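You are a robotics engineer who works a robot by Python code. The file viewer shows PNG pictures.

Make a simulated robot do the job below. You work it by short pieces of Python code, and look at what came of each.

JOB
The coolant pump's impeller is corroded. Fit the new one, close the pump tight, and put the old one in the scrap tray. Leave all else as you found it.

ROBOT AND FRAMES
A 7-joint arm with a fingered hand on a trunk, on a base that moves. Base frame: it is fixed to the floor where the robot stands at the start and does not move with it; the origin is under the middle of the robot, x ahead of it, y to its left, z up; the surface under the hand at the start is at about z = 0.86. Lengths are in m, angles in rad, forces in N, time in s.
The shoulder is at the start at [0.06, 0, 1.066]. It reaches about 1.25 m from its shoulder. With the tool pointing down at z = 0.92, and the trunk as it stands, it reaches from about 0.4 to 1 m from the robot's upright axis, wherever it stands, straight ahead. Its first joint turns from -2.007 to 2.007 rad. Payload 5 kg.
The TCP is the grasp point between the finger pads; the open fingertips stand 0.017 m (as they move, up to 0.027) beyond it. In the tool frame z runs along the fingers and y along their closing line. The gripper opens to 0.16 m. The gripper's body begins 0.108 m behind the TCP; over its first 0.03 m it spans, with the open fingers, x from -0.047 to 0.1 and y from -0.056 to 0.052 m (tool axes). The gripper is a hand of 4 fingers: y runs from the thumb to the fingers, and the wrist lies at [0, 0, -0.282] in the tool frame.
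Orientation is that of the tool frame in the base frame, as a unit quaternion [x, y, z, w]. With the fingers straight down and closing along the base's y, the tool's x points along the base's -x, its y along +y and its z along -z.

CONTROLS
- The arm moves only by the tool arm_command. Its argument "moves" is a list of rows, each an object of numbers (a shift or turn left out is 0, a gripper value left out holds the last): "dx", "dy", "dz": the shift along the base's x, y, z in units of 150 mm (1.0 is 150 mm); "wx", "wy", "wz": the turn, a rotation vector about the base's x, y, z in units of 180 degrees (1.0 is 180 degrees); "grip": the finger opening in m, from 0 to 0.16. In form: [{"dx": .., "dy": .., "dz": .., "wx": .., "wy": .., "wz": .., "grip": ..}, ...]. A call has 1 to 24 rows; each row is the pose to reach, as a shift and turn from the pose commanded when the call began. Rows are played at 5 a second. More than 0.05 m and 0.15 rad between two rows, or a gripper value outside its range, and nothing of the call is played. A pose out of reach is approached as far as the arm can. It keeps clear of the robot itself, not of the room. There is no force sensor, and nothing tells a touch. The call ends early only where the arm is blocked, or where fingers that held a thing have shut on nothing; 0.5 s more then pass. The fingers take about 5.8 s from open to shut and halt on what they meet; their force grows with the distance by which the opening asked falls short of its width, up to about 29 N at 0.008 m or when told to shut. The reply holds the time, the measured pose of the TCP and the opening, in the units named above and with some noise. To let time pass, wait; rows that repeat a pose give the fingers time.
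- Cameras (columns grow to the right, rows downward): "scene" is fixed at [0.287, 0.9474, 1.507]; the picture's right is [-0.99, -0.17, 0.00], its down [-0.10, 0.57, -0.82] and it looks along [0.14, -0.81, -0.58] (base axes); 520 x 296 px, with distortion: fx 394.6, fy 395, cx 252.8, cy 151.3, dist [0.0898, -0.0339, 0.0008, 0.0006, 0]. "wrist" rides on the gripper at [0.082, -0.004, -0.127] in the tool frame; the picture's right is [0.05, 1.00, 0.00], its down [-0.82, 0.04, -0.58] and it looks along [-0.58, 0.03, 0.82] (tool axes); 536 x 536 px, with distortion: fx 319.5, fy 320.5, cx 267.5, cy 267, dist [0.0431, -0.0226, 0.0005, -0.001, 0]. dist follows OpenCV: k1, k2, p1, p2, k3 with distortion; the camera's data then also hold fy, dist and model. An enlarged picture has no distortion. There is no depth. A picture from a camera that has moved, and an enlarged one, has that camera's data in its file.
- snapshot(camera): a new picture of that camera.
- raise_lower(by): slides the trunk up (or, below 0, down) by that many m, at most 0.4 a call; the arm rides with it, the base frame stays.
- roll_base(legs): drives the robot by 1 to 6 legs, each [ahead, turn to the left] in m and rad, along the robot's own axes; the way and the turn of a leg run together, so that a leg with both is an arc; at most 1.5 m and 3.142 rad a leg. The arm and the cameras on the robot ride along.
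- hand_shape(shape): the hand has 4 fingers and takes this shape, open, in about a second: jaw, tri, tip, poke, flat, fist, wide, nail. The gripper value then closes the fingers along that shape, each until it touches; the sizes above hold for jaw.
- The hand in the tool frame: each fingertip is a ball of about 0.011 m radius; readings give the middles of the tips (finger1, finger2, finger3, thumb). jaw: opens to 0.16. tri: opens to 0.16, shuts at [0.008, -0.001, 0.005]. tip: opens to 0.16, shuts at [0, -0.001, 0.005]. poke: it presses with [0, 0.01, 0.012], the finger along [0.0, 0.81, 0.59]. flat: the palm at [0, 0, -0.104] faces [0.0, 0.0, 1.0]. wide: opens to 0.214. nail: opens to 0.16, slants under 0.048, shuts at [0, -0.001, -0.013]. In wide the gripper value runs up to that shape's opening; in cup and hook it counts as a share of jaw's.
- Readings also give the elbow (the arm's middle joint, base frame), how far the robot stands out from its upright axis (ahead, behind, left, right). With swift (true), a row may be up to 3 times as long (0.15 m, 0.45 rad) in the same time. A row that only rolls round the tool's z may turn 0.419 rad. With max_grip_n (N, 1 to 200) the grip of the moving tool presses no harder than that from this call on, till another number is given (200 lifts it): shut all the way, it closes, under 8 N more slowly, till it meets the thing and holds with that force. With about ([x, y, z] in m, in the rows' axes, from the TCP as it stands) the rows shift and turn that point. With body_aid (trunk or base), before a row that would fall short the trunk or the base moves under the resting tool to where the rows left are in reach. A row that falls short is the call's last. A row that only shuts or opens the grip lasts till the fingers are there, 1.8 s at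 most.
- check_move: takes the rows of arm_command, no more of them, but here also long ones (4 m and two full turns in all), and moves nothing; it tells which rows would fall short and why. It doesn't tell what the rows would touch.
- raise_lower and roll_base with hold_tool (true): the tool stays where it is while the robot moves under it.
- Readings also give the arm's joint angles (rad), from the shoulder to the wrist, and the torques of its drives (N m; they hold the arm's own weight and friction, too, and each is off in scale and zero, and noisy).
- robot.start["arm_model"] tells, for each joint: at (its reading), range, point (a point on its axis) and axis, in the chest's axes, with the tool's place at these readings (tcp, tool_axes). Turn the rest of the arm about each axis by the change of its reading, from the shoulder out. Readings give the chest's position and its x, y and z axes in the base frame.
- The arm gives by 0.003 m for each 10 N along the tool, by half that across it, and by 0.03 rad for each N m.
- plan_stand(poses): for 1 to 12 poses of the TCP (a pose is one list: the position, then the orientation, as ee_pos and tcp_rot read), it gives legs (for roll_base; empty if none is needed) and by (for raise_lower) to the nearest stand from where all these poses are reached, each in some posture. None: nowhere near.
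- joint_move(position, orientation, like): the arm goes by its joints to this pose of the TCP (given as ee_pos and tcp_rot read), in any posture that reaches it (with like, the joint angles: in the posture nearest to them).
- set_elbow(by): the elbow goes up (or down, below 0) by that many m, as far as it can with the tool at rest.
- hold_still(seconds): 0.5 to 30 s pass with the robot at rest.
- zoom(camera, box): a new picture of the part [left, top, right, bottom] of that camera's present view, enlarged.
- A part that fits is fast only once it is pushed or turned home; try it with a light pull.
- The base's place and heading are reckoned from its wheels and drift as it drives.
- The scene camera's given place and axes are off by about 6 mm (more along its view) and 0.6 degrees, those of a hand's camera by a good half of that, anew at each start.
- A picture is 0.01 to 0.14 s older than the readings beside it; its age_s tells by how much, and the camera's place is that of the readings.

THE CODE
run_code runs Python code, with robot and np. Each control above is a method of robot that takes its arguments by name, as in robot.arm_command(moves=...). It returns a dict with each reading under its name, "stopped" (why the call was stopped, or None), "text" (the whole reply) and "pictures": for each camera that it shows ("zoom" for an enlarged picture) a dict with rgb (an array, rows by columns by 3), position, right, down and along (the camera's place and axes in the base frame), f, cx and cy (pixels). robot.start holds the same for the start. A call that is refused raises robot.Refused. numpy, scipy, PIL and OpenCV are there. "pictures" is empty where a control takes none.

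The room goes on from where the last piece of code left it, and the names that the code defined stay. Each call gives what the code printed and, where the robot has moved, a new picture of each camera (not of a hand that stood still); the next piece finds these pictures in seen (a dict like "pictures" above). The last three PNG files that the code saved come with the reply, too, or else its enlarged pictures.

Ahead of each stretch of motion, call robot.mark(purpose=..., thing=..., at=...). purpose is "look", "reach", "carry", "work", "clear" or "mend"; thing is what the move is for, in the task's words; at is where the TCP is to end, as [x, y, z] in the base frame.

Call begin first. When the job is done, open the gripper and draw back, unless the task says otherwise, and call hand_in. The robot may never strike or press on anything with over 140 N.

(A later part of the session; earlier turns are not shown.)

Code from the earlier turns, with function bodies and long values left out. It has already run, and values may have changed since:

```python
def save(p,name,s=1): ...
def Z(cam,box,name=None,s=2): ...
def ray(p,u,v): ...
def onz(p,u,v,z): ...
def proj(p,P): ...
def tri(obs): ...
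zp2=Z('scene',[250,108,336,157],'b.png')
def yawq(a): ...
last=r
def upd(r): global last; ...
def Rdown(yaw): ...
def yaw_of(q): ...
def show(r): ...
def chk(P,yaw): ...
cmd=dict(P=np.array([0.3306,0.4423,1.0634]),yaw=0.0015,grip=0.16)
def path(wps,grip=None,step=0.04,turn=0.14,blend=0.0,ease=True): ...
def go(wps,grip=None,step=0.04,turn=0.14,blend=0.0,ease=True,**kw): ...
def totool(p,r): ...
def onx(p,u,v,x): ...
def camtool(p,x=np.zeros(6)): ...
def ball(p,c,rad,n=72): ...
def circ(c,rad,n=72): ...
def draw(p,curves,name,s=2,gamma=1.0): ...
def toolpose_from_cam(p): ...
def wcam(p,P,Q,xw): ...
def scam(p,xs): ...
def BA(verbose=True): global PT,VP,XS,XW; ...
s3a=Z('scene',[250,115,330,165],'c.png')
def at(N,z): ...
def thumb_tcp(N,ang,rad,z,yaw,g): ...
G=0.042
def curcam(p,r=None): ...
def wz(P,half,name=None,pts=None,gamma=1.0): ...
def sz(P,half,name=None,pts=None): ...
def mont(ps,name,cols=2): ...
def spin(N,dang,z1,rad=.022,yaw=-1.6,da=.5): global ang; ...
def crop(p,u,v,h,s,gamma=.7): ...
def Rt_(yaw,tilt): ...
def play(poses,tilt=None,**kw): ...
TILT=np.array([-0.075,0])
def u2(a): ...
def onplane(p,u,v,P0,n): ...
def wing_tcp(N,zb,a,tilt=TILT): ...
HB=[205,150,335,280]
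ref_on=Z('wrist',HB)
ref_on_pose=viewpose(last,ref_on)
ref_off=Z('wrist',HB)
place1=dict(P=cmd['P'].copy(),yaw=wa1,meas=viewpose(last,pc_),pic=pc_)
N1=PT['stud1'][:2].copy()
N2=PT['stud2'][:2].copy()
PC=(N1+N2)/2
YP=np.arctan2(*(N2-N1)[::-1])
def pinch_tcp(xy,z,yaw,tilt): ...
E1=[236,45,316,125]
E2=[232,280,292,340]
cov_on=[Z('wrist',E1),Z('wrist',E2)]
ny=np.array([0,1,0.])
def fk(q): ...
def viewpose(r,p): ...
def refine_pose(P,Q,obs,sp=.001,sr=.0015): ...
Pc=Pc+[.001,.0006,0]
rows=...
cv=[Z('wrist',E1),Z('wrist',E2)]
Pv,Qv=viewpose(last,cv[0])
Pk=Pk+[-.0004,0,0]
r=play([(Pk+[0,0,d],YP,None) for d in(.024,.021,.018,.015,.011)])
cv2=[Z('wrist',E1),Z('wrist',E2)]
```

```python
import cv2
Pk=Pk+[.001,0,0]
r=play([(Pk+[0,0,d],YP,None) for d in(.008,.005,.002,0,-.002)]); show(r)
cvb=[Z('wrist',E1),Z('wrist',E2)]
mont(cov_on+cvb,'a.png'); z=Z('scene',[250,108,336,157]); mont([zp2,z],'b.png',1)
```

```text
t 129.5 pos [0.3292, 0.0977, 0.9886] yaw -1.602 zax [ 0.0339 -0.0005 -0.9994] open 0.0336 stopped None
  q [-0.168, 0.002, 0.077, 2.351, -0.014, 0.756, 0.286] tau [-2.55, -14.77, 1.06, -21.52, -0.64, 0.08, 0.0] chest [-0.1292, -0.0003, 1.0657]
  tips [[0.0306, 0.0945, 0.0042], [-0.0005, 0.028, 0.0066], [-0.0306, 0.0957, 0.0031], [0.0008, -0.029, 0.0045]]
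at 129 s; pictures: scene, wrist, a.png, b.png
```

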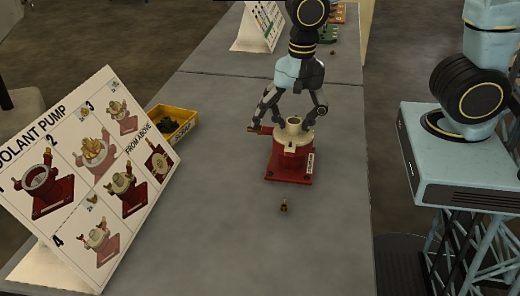

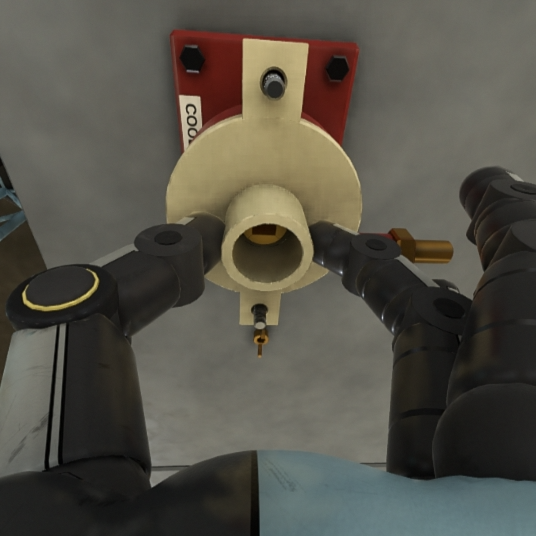

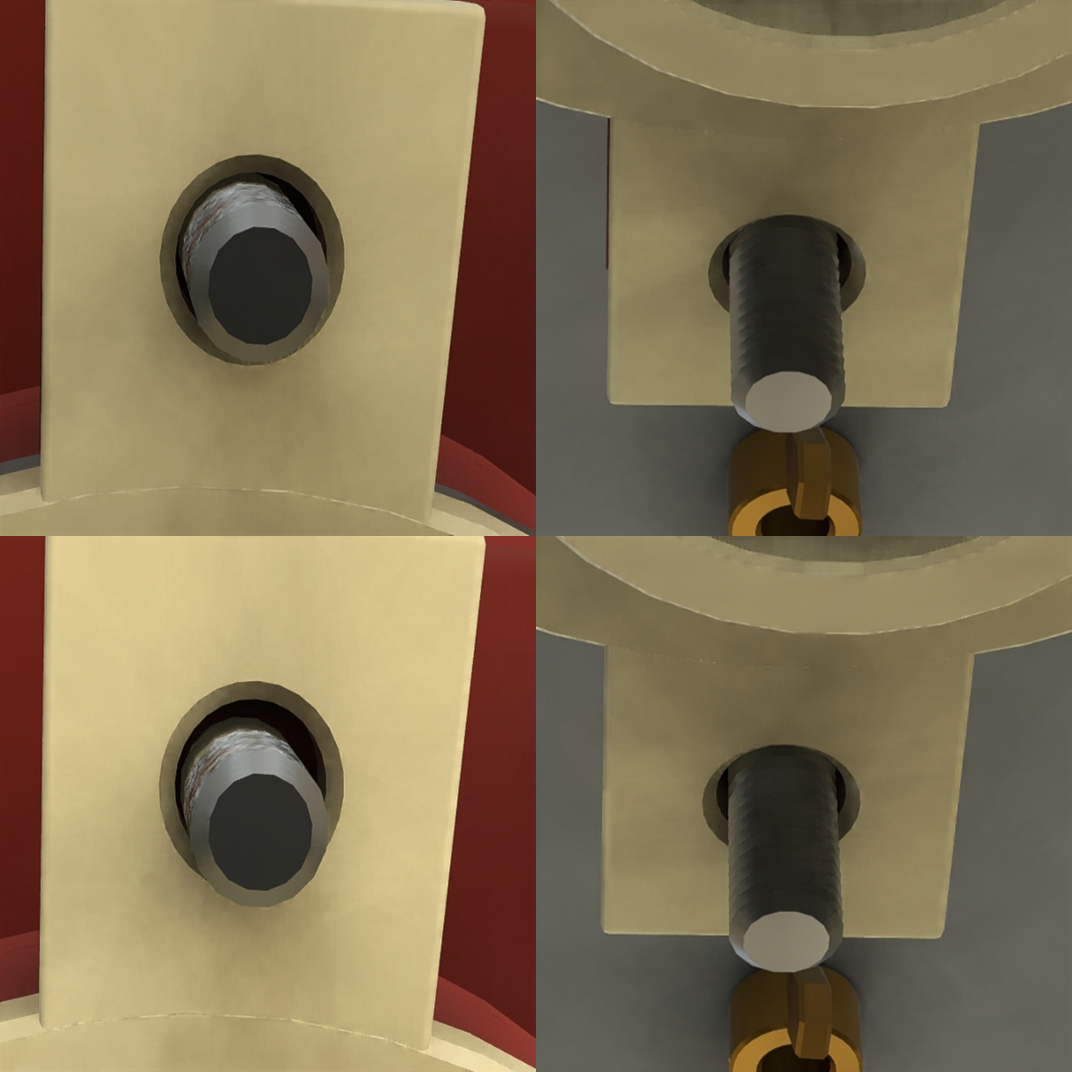

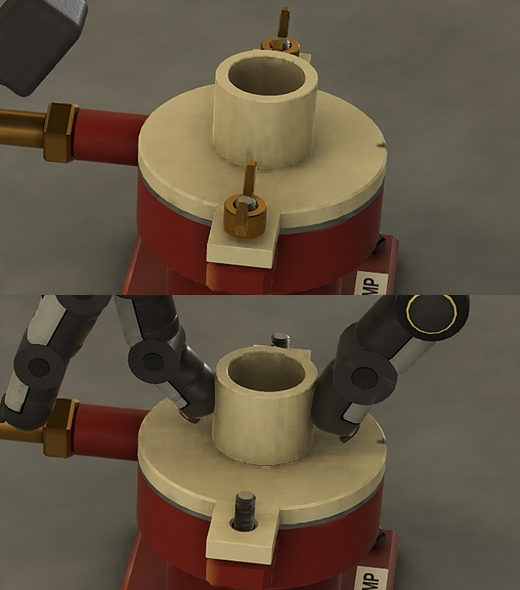

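```python
robot.mark(purpose='clear',thing='pump cover',at=list(Pk+[0,0,.05]))
Pq=Pk+[-.0003,-.0009,-.0005]
r=play([(Pq,YP,None),(Pq,YP,0.054)]); show(r)
cvc=[Z('wrist',E1),Z('wrist',E2)]
P1=place1['P']+[0,-.0005,-.0005]; y1=place1['yaw']
robot.mark(purpose='reach',thing='near wing nut',at=list(P1))
rows=path([(at(Pq[:2],1.045),YP),(at(P1[:2],1.04),y1),(P1+[0,0,.025],y1)],step=.035,blend=.03)
rows=[(P,y,None if i<3 else .022) for i,(P,y,g) in enumerate(rows)]
r=play(rows,tilt=TILT,max_grip_n=200)
r=play([(P1+[0,0,d],y1,None) for d in(.015,.007,.002,0)]); show(r)
p=Z('wrist',HB); print(viewpose(last,p)[0],cmd['P'])
mont(cvc+[ref_on,p],'a.png'); z=Z('scene',[250,108,336,157]); mont([zp2,z],'b.png',1)
```

```text
t 131.2 pos [0.3292, 0.0971, 0.99] yaw -1.602 zax [ 0.0339 -0.0005 -0.9994] open 0.0541 stopped None
  q [-0.168, 0.0, 0.077, 2.351, -0.012, 0.757, 0.284] tau [-2.14, -11.96, 0.61, -19.81, -0.74, 0.18, 0.05] chest [-0.1293, -0.0003, 1.0657]
  tips [[0.0299, 0.1252, -0.0146], [-0.0002, 0.0378, 0.0057], [-0.0302, 0.1199, -0.0098], [-0.0001, -0.0395, 0.0043]]
t 135.0 pos [0.3294, 0.2581, 0.8819] yaw -1.521 zax [ 0.0735  0.0018 -0.9973] open 0.0211 stopped None
  q [-0.396, 0.29, 0.222, 2.307, -0.216, 0.503, 0.747] tau [-1.61, -19.2, 0.94, -14.36, -0.82, 0.12, 0.03] chest [-0.1292, -0.0003, 1.0657]
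  tips [[0.0304, 0.125, -0.015], [-0.0003, 0.0214, 0.007], [-0.03, 0.1254, -0.0147], [-0.0001, -0.0231, 0.0033]]
[0.3299 0.2581 0.882 ] [0.3313 0.2567 0.8814]
at 135 s; pictures: scene, wrist, a.png, b.png
```

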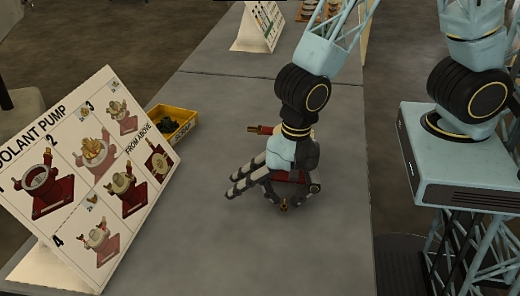

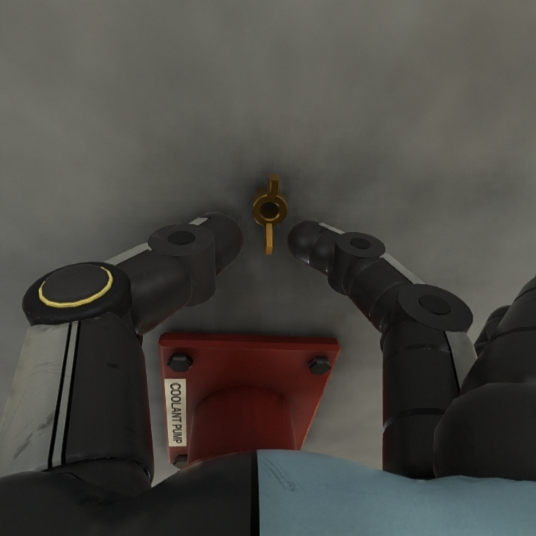

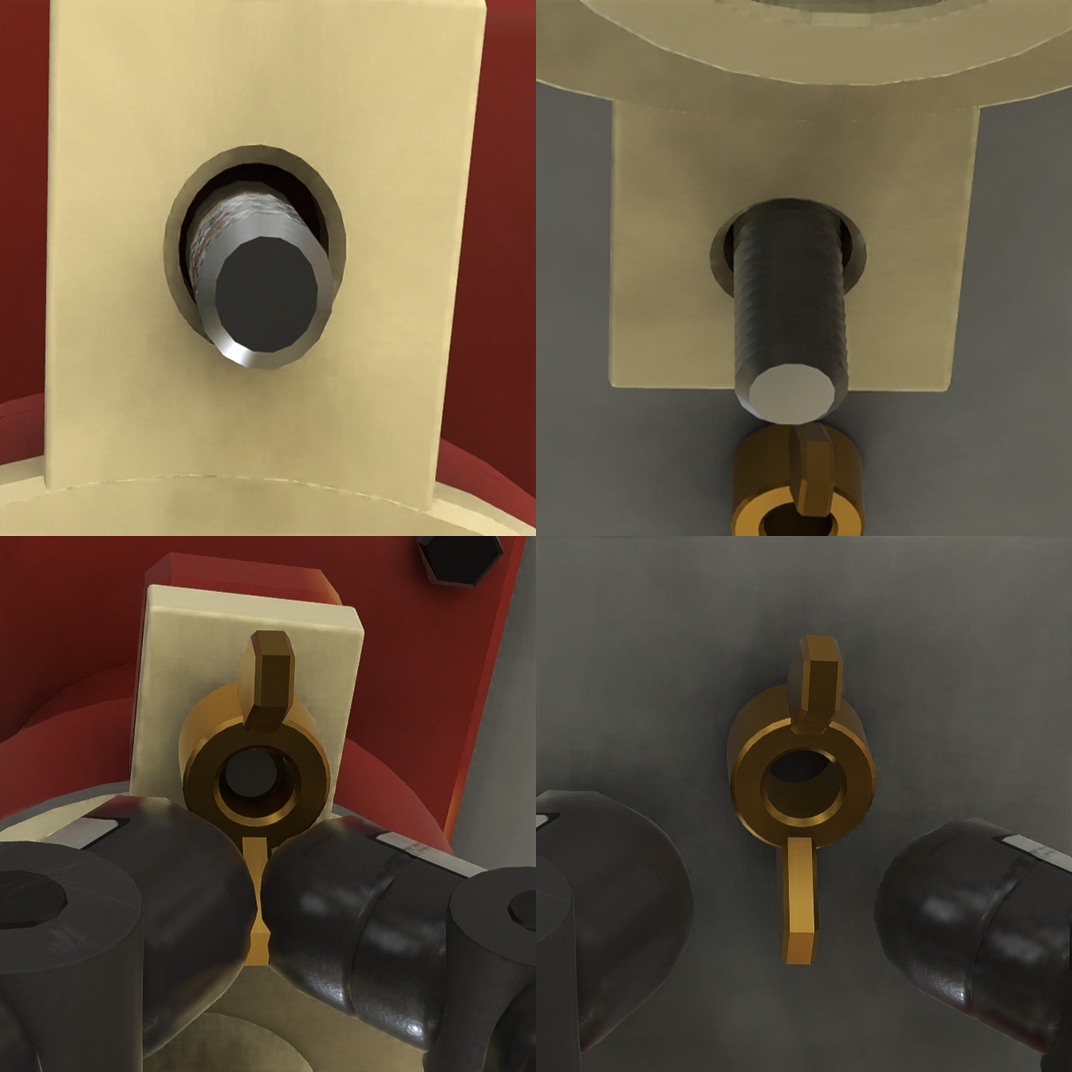

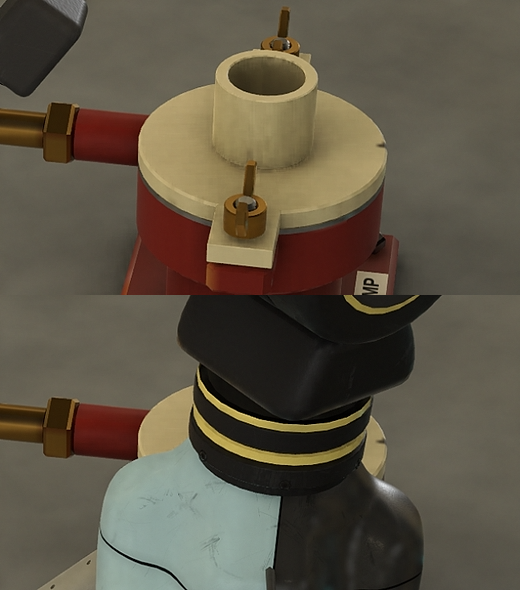

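```python
P1=P1+[.0007,-.0013,-.0008]
r=play([(P1,y1,.016),(P1,y1,0.0)],max_grip_n=12); show(r)
pg=Z('wrist',HB)
Pn1=np.array([.3313,.1462,.9897])
robot.mark(purpose='carry',thing='near wing nut onto its stud',at=list(Pn1))
rows=[(P1+[0,0,.006],y1,None)]
sv=dict(cmd); cmd['P']=rows[-1][0]
rows+=path([(at(P1[:2],1.02),y1),(at(Pn1[:2],1.02),y1),(Pn1+[0,0,.016],y1)],step=.03,blend=.05)+[(Pn1+[0,0,.012],y1,None)]
cmd.update(sv)
r=play(rows); show(r)
p=Z('wrist',HB); Pv,Qv=viewpose(last,p); print(Pv,cmd['P'])
mont([ref_on,ref_off,pg,p],'a.png'); sc=sz(at(N1,.98),22,'b.png',pts=[np.array([at(N1,z) for z in np.arange(.965,1.0,.002)])])
```

```text
t 136.9 pos [0.3305, 0.2551, 0.8806] yaw -1.521 zax [ 0.0735  0.0018 -0.9973] open 0.0013 stopped None
  q [-0.393, 0.29, 0.22, 2.309, -0.216, 0.497, 0.745] tau [-1.25, -18.9, 0.82, -14.93, -0.82, 0.17, -0.06] chest [-0.1293, -0.0002, 1.0657]
  tips [[0.0299, 0.1104, -0.0046], [-0.0005, 0.0086, 0.0064], [-0.0295, 0.1115, -0.0035], [0.0, -0.0132, 0.0046]]
t 139.5 pos [0.3312, 0.1454, 1.0028] yaw -1.521 zax [ 0.0776  0.0033 -0.997 ] open 0.0013 stopped None
  q [-0.211, -0.007, 0.152, 2.327, -0.031, 0.752, 0.339] tau [-1.15, -13.23, -0.63, -19.02, -0.81, 0.12, 0.01] chest [-0.1293, -0.0002, 1.0657]
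  tips [[0.0293, 0.0955, 0.0045], [-0.0005, 0.0086, 0.0064], [-0.0295, 0.0956, 0.0033], [0.0, -0.0132, 0.0046]]
[0.3311 0.1454 1.0025] [0.3313 0.1462 1.0017]
at 140 s; pictures: scene, wrist, a.png, b.png
```

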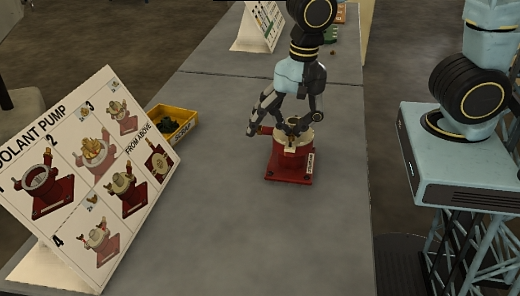

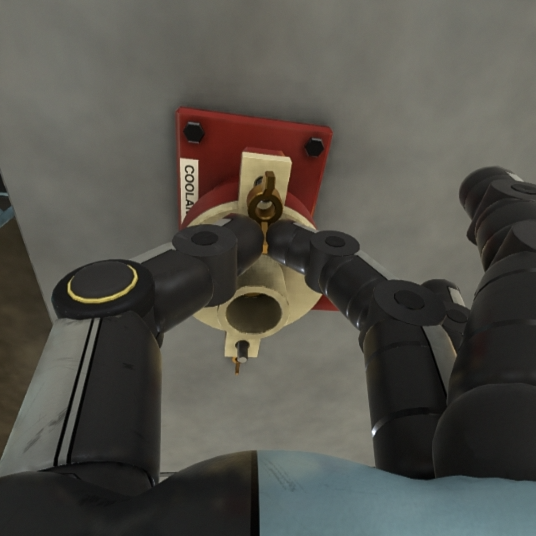

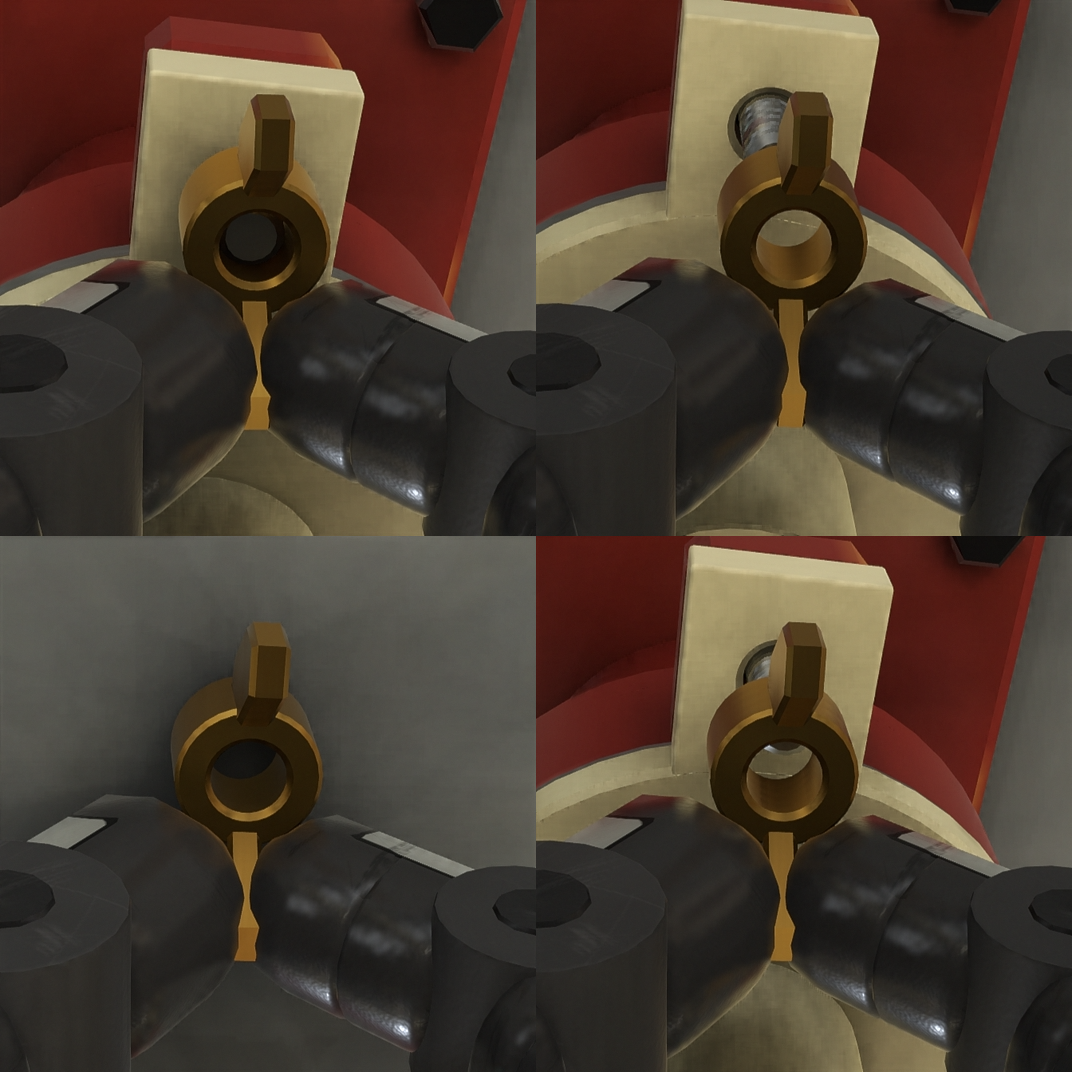

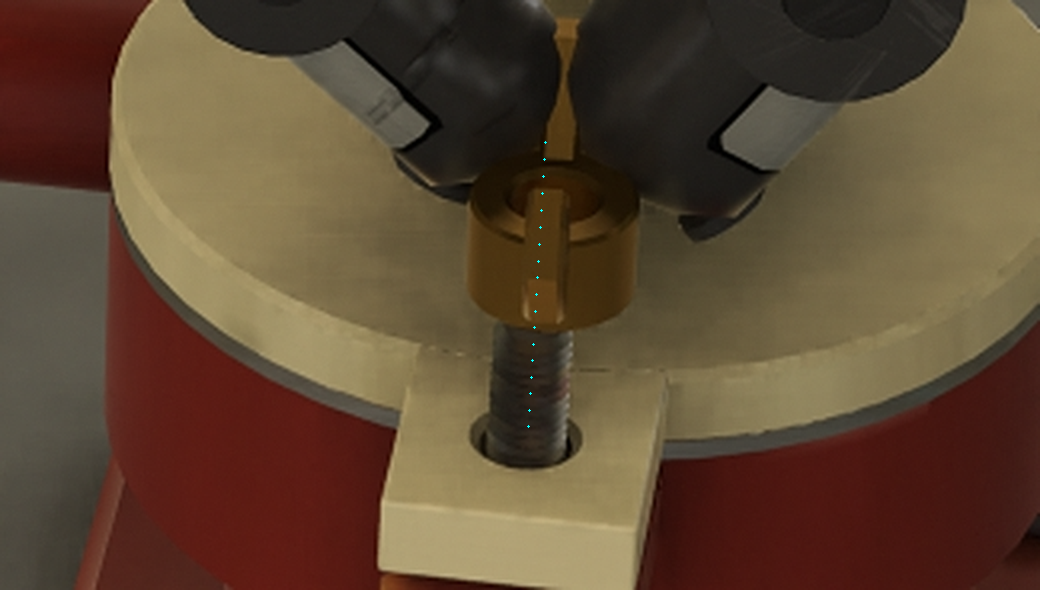

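```python
print(tri([(wcam(p,Pv,Qv,XW),248,242),(sc,554/2,198/2)]),N1)
b1=wz(PT['b1'],25); b2=wz(PT['b2'],25); s2=wz(at(N2,.9772),25); s1=wz(at(N1,.977),30)
mont([crop(x,268,268,268,1,.6) for x in(b1,b2,s2,s1)],'a.png'); print(proj(b1,PT['b1']),proj(b2,PT['b2']),proj(s2,at(N2,.9772)))
draw(s1,[proj(s1,circ(at(N1,.9771),.003,24)),proj(s1,circ(at(N1,.9761),.004,32))],'b.png',gamma=.7)
print('ref',onz(wcam(ref_on,*ref_on_pose,XW),251,237,.9771),onz(wcam(ref_on,*ref_on_pose,XW),256,247,.9799))
```

```text
(array([0.3298, 0.1595, 0.9917]), [0.00014523955683024453, 0.00014523955683021404]) [0.3308 0.161 ]
[[268.8144 271.1991]] [[276.7386 269.3193]] [[277.4565 271.3624]]
ref [0.3312 0.1601 0.9771] [0.3315 0.1602 0.9799]
at 140 s; pictures: a.png, b.png
```

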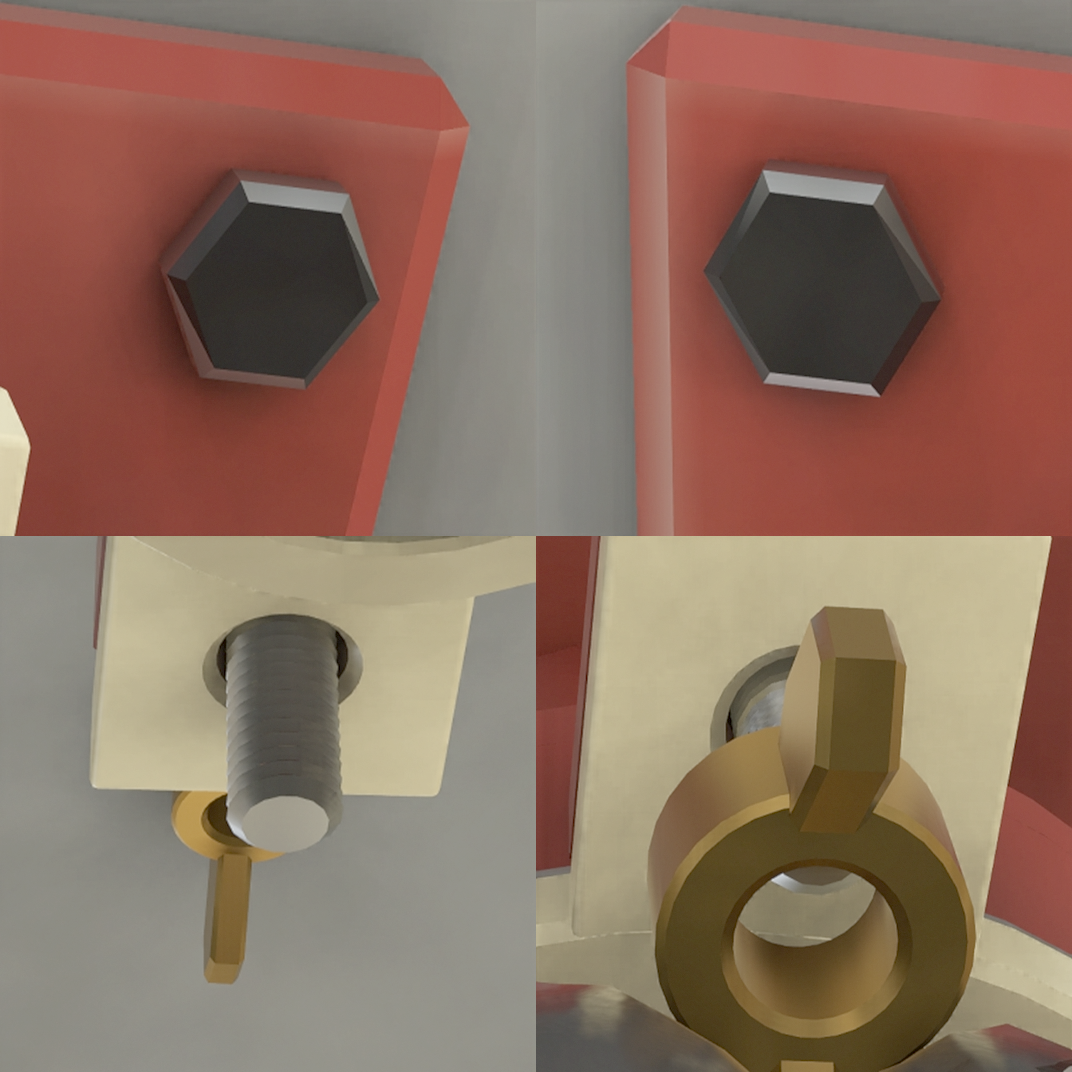

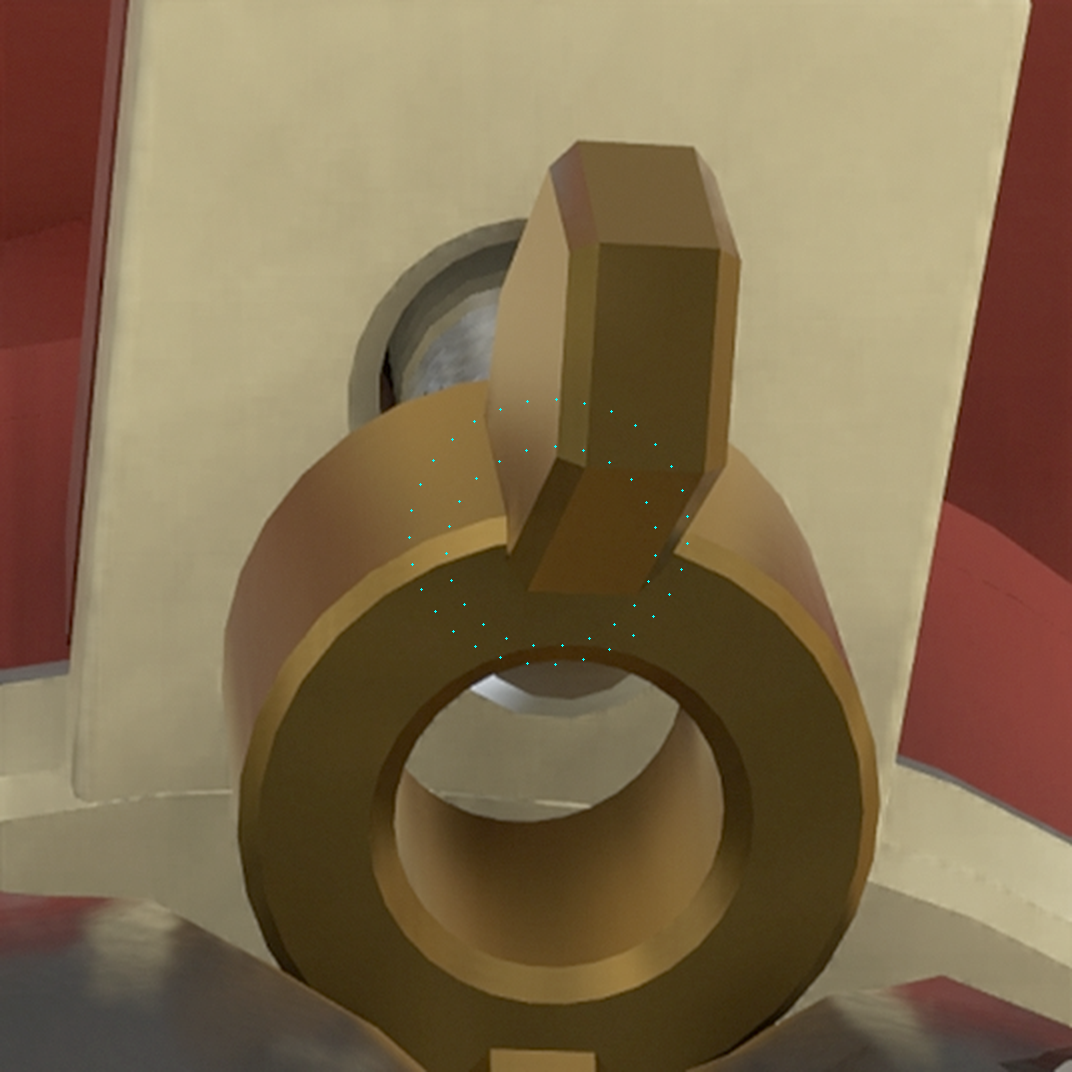

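```python
Pv2,Qv2=refine_pose(Pv,Qv,[(b1,PT['b1'],277,292),(b2,PT['b2'],284,290),(s2,at(N2,.9772),286,288),(s1,at(N1,.9771),281,299)],sr=.003)
q=wcam(s1,Pv2,Qv2,XW); X,e=tri([(q,561/2,827/2),(sc,554/2,198/2)]); print(X,e,onz(q,281,299,.9771))
for zz in(.9915,.9925,.9935): print(onz(q,561/2,827/2,zz),onz(q,530/2,822/2,zz-.0097)+[0,.0044,0])
```

```text
refine [-0.0004  0.0013 -0.0005 -0.0007  0.0018 -0.0013] [-0.9 -1.2  0.9  0.6 -0.7  0.5  0.5 -0.1]
[0.3295 0.1613 0.9928] [4.597120938105994e-05, 4.5971209381048053e-05] [0.3307 0.161  0.9771]
[0.3296 0.1607 0.9915] [0.3299 0.1606 0.9818]
[0.3295 0.1611 0.9925] [0.3298 0.1611 0.9828]
[0.3294 0.1616 0.9935] [0.3297 0.1616 0.9838]
at 140 s; pictures: none, as the robot has not moved
```

```python
Pn1=np.array([.3324,.1460,.9888])
r=play([(Pn1+[0,0,d],y1,None) for d in(.011,.008,.0055,.003,0,-.0008)]); show(r)
p2=Z('wrist',HB); print(viewpose(last,p2)[0],cmd['P'])
mont([p,p2],'a.png'); sc=sz(at(N1,.975),22,'b.png')
```

```text
t 140.9 pos [0.3317, 0.1455, 0.9895] yaw -1.524 zax [ 0.0777  0.0032 -0.997 ] open 0.001 stopped None
  q [-0.213, 0.014, 0.152, 2.339, -0.038, 0.717, 0.347] tau [-3.09, -13.03, 0.23, -17.66, -0.62, 0.14, 0.06] chest [-0.1292, -0.0004, 1.0657]
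  tips [[0.0293, 0.0955, 0.0045], [-0.0005, 0.0086, 0.0064], [-0.0295, 0.0956, 0.0033], [0.0, -0.0132, 0.0046]]
[0.3317 0.146  0.9894] [0.3324 0.146  0.988 ]
at 141 s; pictures: scene, wrist, a.png, b.png
```

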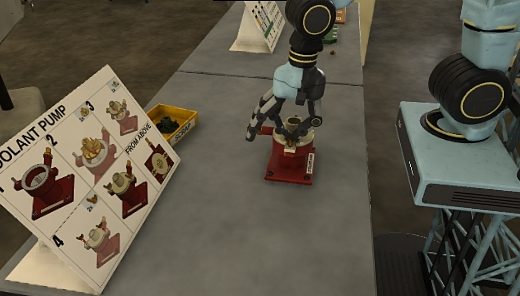

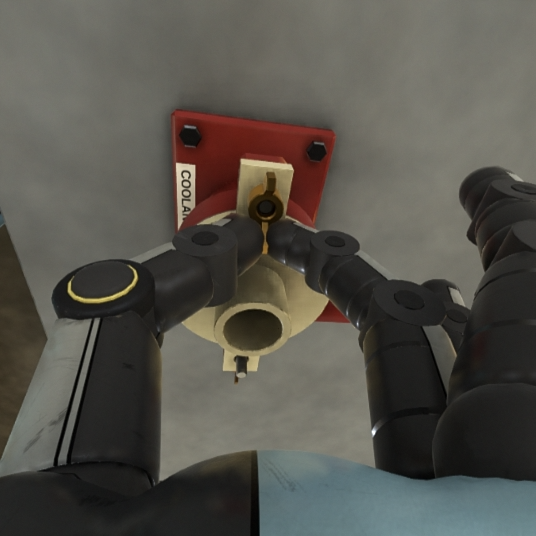

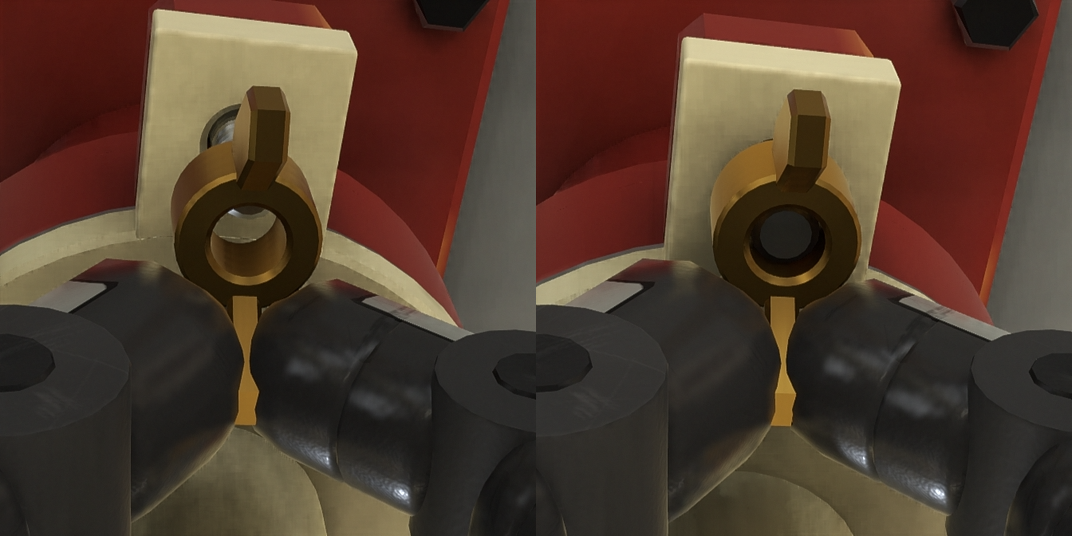

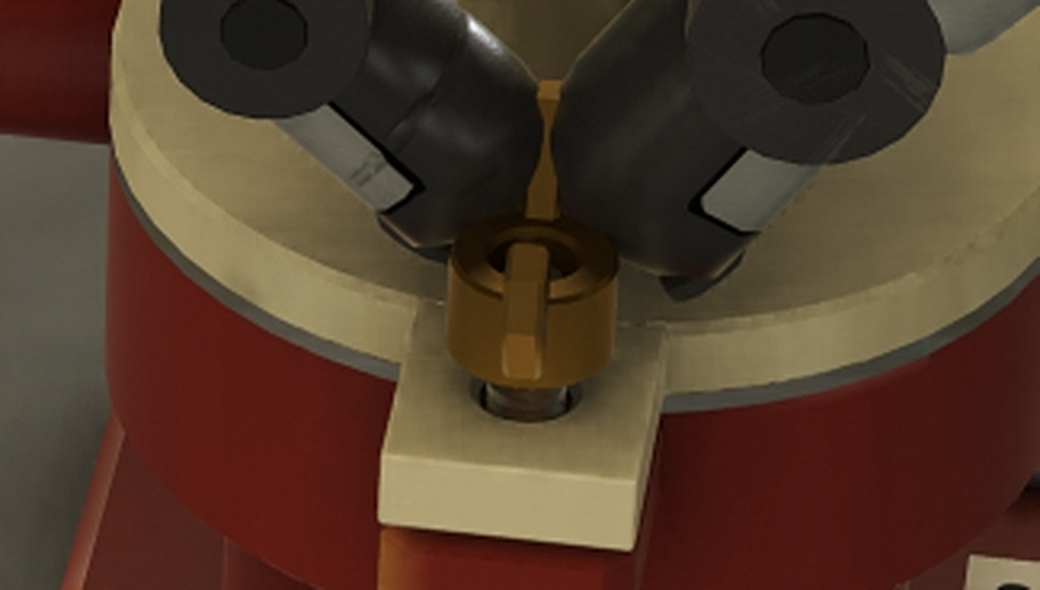

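```python
robot.mark(purpose='work',thing='near wing nut: screw it down',at=list(thumb_tcp(N1,np.radians(135),.0215,.985,-1.6,G)))
r=play([(Pn1+[0,0,.0005],y1,None),(Pn1+[0,0,.0005],y1,G)],max_grip_n=200); show(r)
ss=[sz(at(N1,.975),22)]
rows=[(thumb_tcp(N1,np.radians(a),rad,.9895,y,G),y,None) for a,rad,y in((-163,.031,-1.55),(-180,.025,-1.58),(-200,.0215,-1.6))]
r=play(rows,tilt=[0,0]); ang=np.radians(-200)
spin(N1,np.radians(-385),.9885,rad=.0215,da=.45)
ss.append(sz(at(N1,.975),22))
mont([crop(x,266,140,70,5) for x in ss],'a.png'); q=wz(at(N1,.98),60,'b.png')
```

```text
t 142.9 pos [0.333, 0.1475, 0.9895] yaw -1.524 zax [ 0.0777  0.0032 -0.997 ] open 0.0413 stopped None
  q [-0.213, 0.014, 0.154, 2.339, -0.038, 0.719, 0.349] tau [-1.7, -13.26, -0.02, -18.96, -0.86, 0.0, 0.11] chest [-0.1293, -0.0003, 1.0657]
  tips [[0.0301, 0.1236, -0.0141], [0.0, 0.0313, 0.0057], [-0.0295, 0.1246, -0.015], [-0.0002, -0.0339, 0.0039]]
t 147.6 pos [0.3481, 0.1758, 0.9886] yaw -1.599 zax [ 0.0014  0.0014 -1.    ] open 0.0435 stopped None
  q [-0.232, 0.096, 0.173, 2.239, -0.023, 0.806, 0.45] tau [-1.1, -15.51, 0.47, -20.07, -0.77, -0.56, 0.06] chest [-0.1296, -0.0003, 1.0657]
  tips [[0.03, 0.1236, -0.0156], [0.0, 0.0313, 0.0057], [-0.0295, 0.1246, -0.015], [-0.0005, -0.0366, 0.0051]]
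at 148 s; pictures: scene, wrist, a.png, b.png
```

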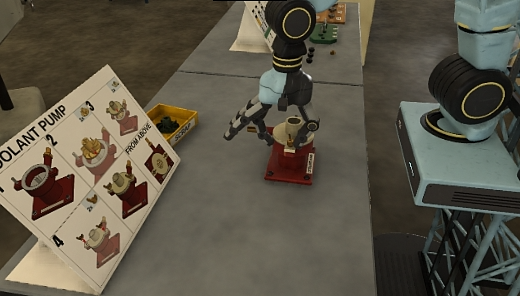

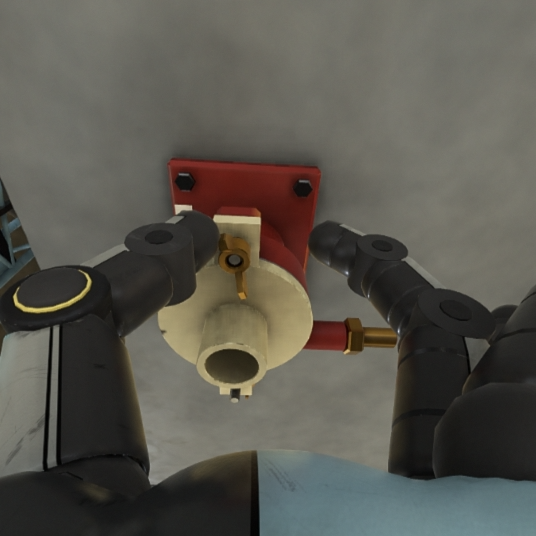

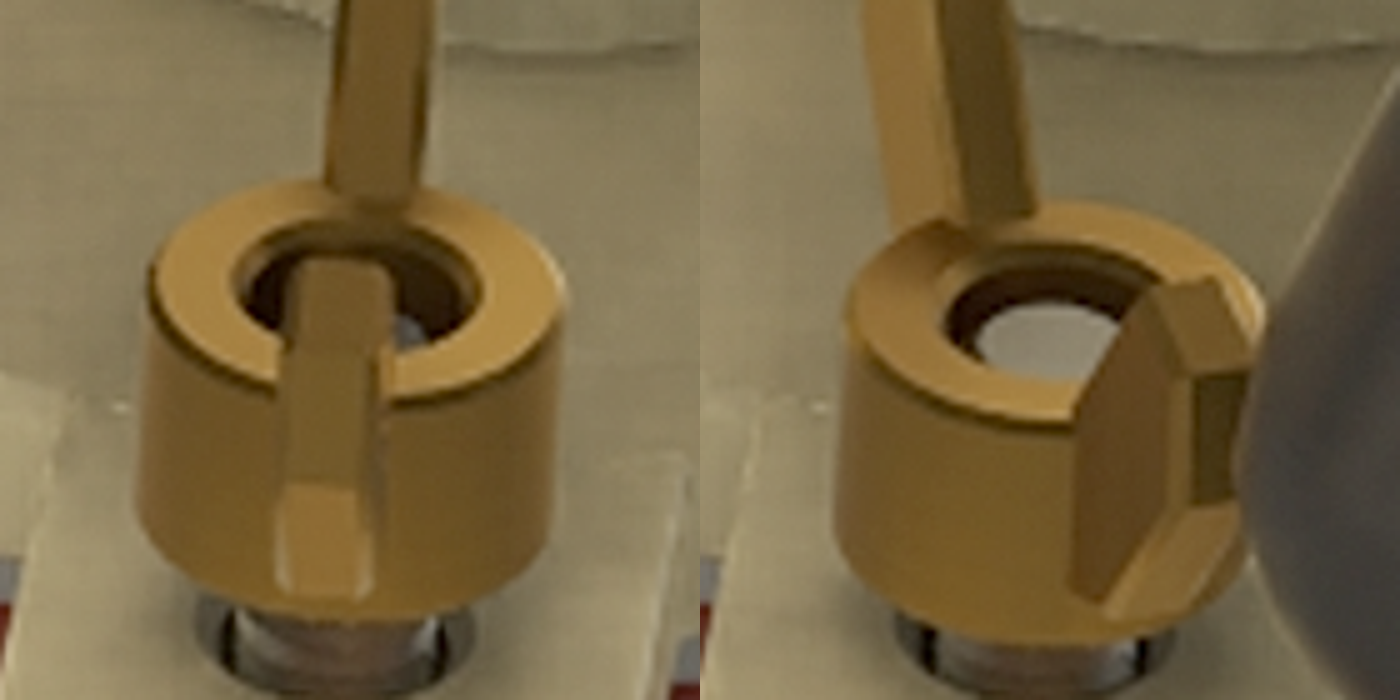

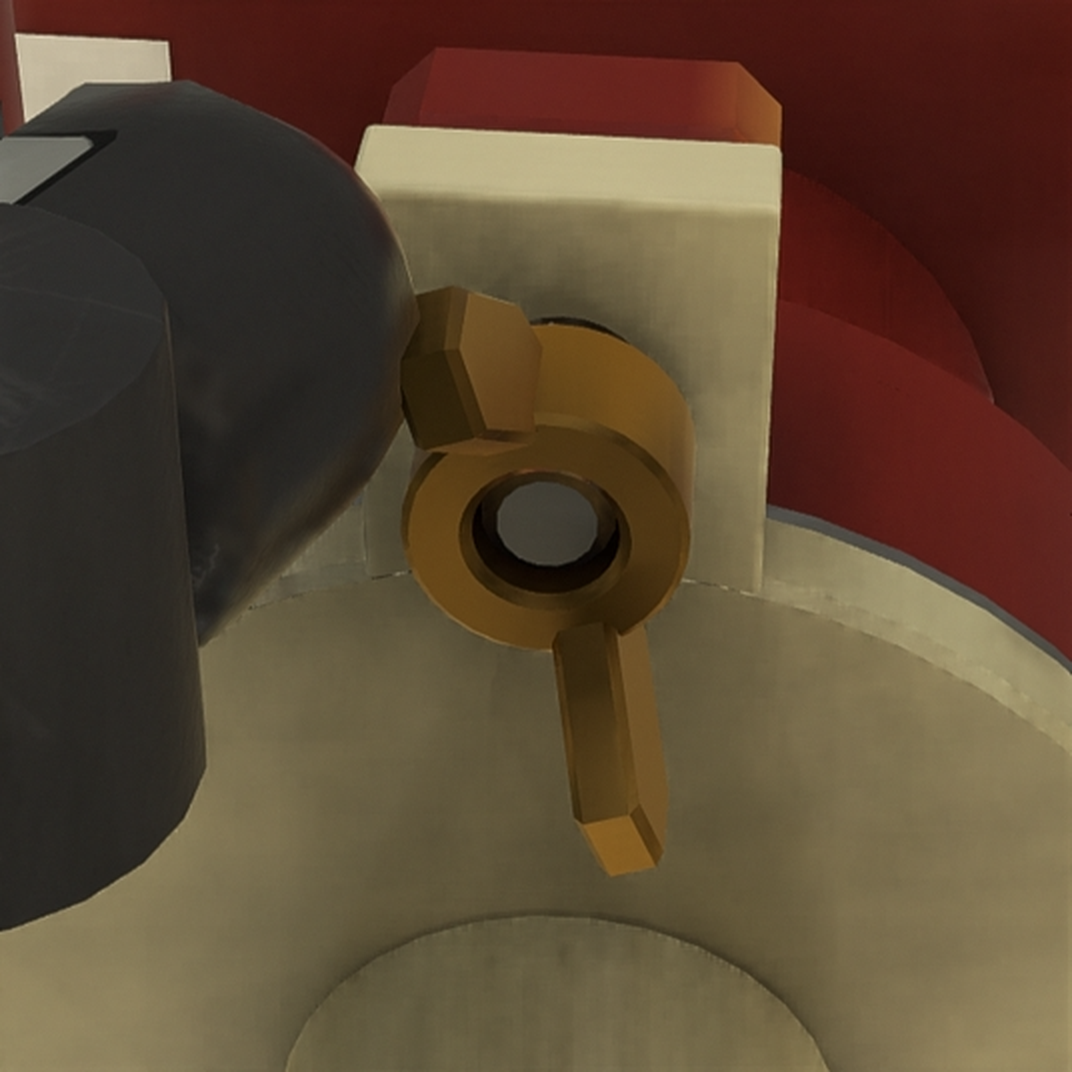

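```python
spin(N1,np.radians(-3*360+10),.9848,rad=.0215,da=.5)
ss.append(sz(at(N1,.975),22))
P0=onplane(scam(s3a,XS),527/2,318/2,at(N1,0),ny); print('orig hub top',P0,(proj(ss[-1],P0)-[196,70])*5)
mont([crop(x,266,140,70,5) for x in ss[-2:]],'a.png'); q=wz(at(N1,.98),60,'b.png')
```

```text
t 156.8 pos [0.3434, 0.1718, 0.986] yaw -1.599 zax [ 0.  0. -1.] open 0.0447 stopped None
  q [-0.218, 0.096, 0.185, 2.251, -0.024, 0.798, 0.449] tau [-1.19, -15.47, 0.18, -19.67, -0.73, -0.53, 0.05] chest [-0.1296, -0.0003, 1.0657]
  tips [[0.03, 0.1236, -0.0156], [0.0, 0.0313, 0.0057], [-0.0295, 0.1246, -0.015], [0.0, -0.0378, 0.0051]]
orig hub top [0.3309 0.161  0.9753] [[350.4091 386.5279]]
at 157 s; pictures: scene, wrist, a.png, b.png
```

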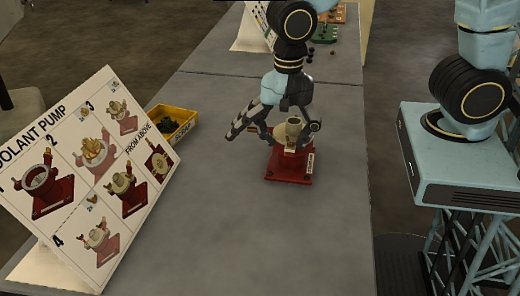

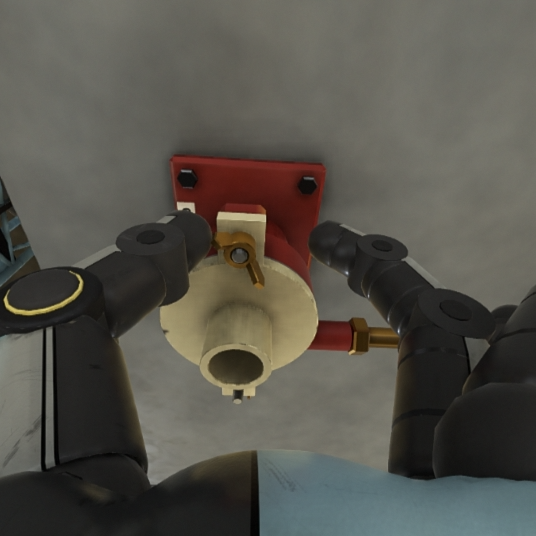

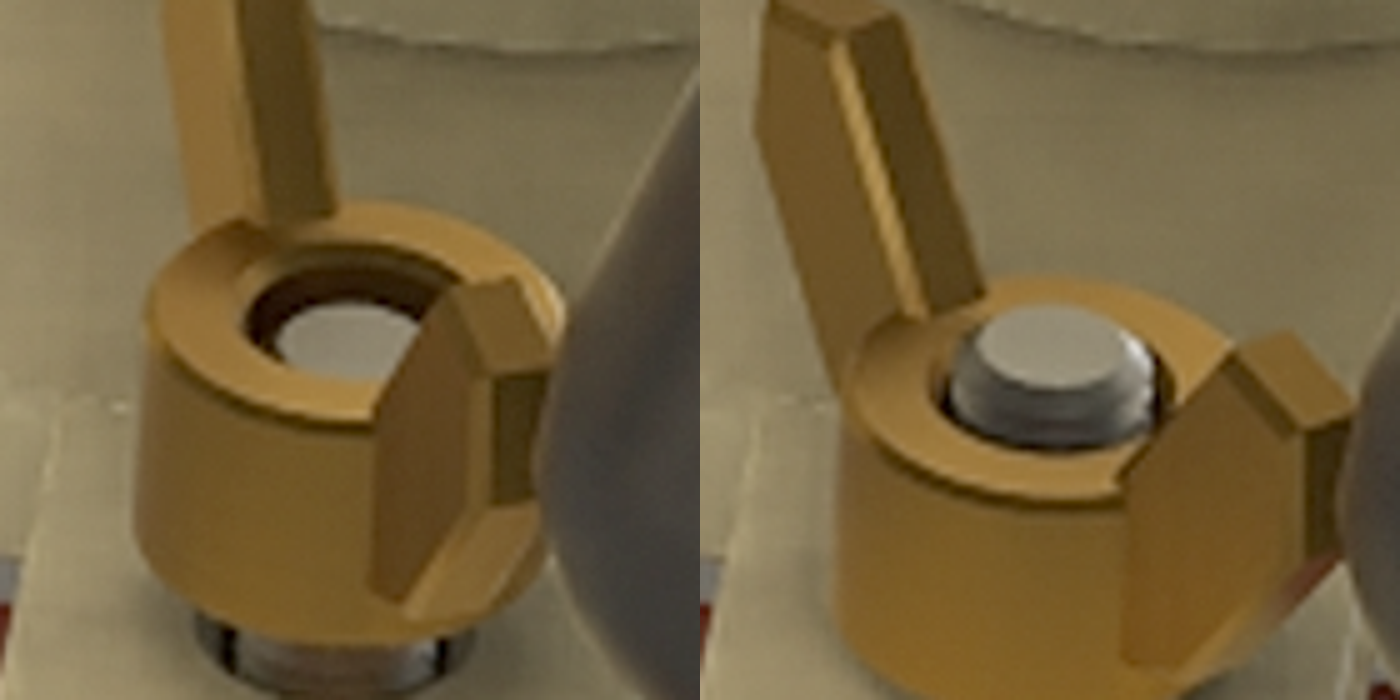

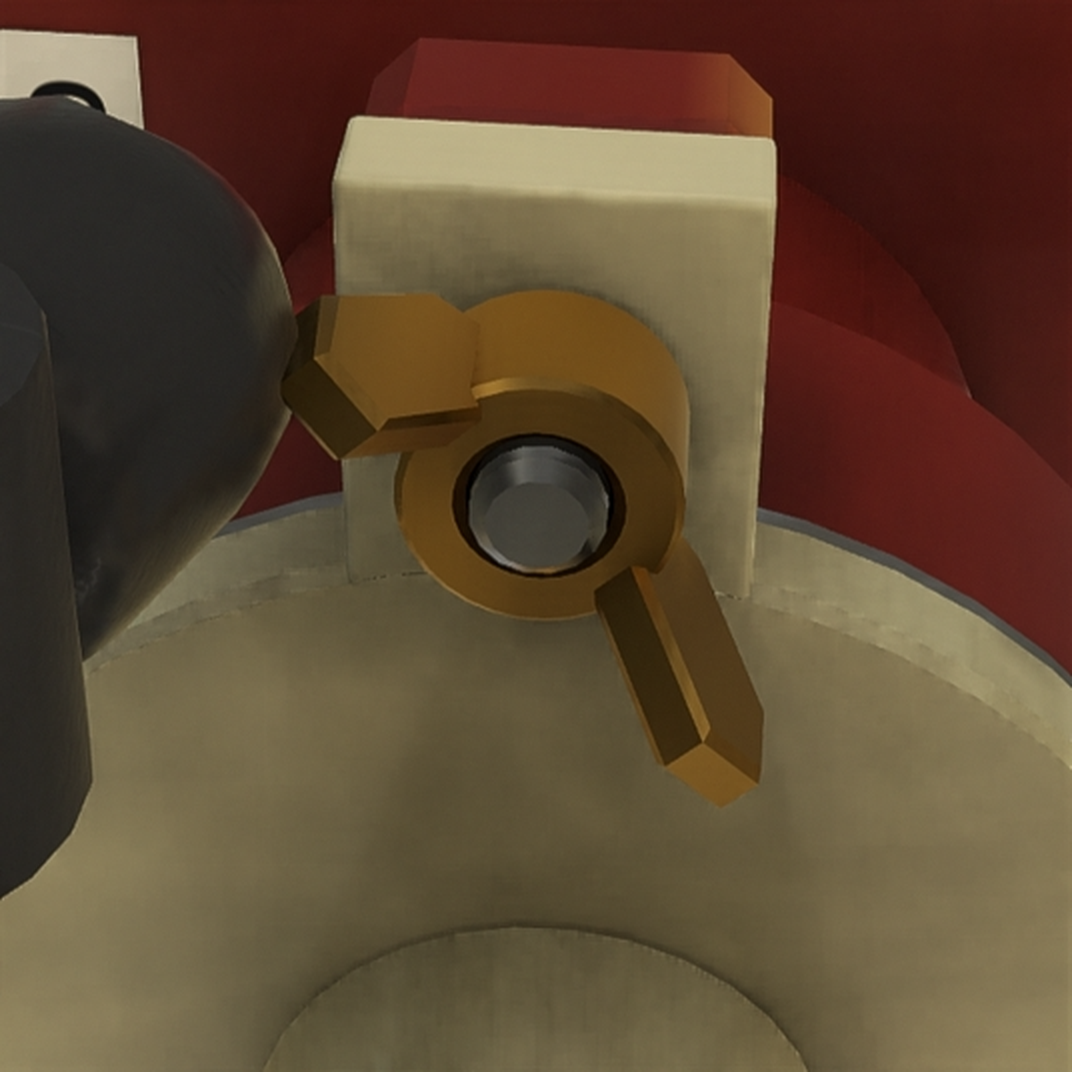

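```python
def wingang(q,a,b,z=.984):
    A=onz(q,a[0]/2,a[1]/2,z); B=onz(q,b[0]/2,b[1]/2,z); return np.degrees(np.arctan2(*(A-B)[1::-1])),(A+B)/2
print(wingang(q,(299,372),(741,794)),np.degrees(ang)%360)
spin(N1,np.radians(-60),.9845,rad=.0205,da=.25)
ss.append(sz(at(N1,.975),22,'a.png')); q=wz(at(N1,.98),60,'b.png')
```

```text
(np.float64(130.51525244953558), array([0.3308, 0.1604, 0.984 ])) 145.0
t 158.3 pos [0.3647, 0.1801, 0.9866] yaw -1.599 zax [ 0.0029  0.0028 -1.    ] open 0.0404 stopped None
  q [-0.22, 0.133, 0.183, 2.204, -0.031, 0.806, 0.454] tau [-1.8, -17.18, -0.75, -21.13, -1.25, -0.85, 0.02] chest [-0.1295, -0.0002, 1.0657]
  tips [[0.03, 0.1236, -0.0156], [0.0, 0.0313, 0.0057], [-0.0295, 0.1246, -0.015], [0.0004, -0.0331, 0.0043]]
at 158 s; pictures: scene, wrist, a.png, b.png
```

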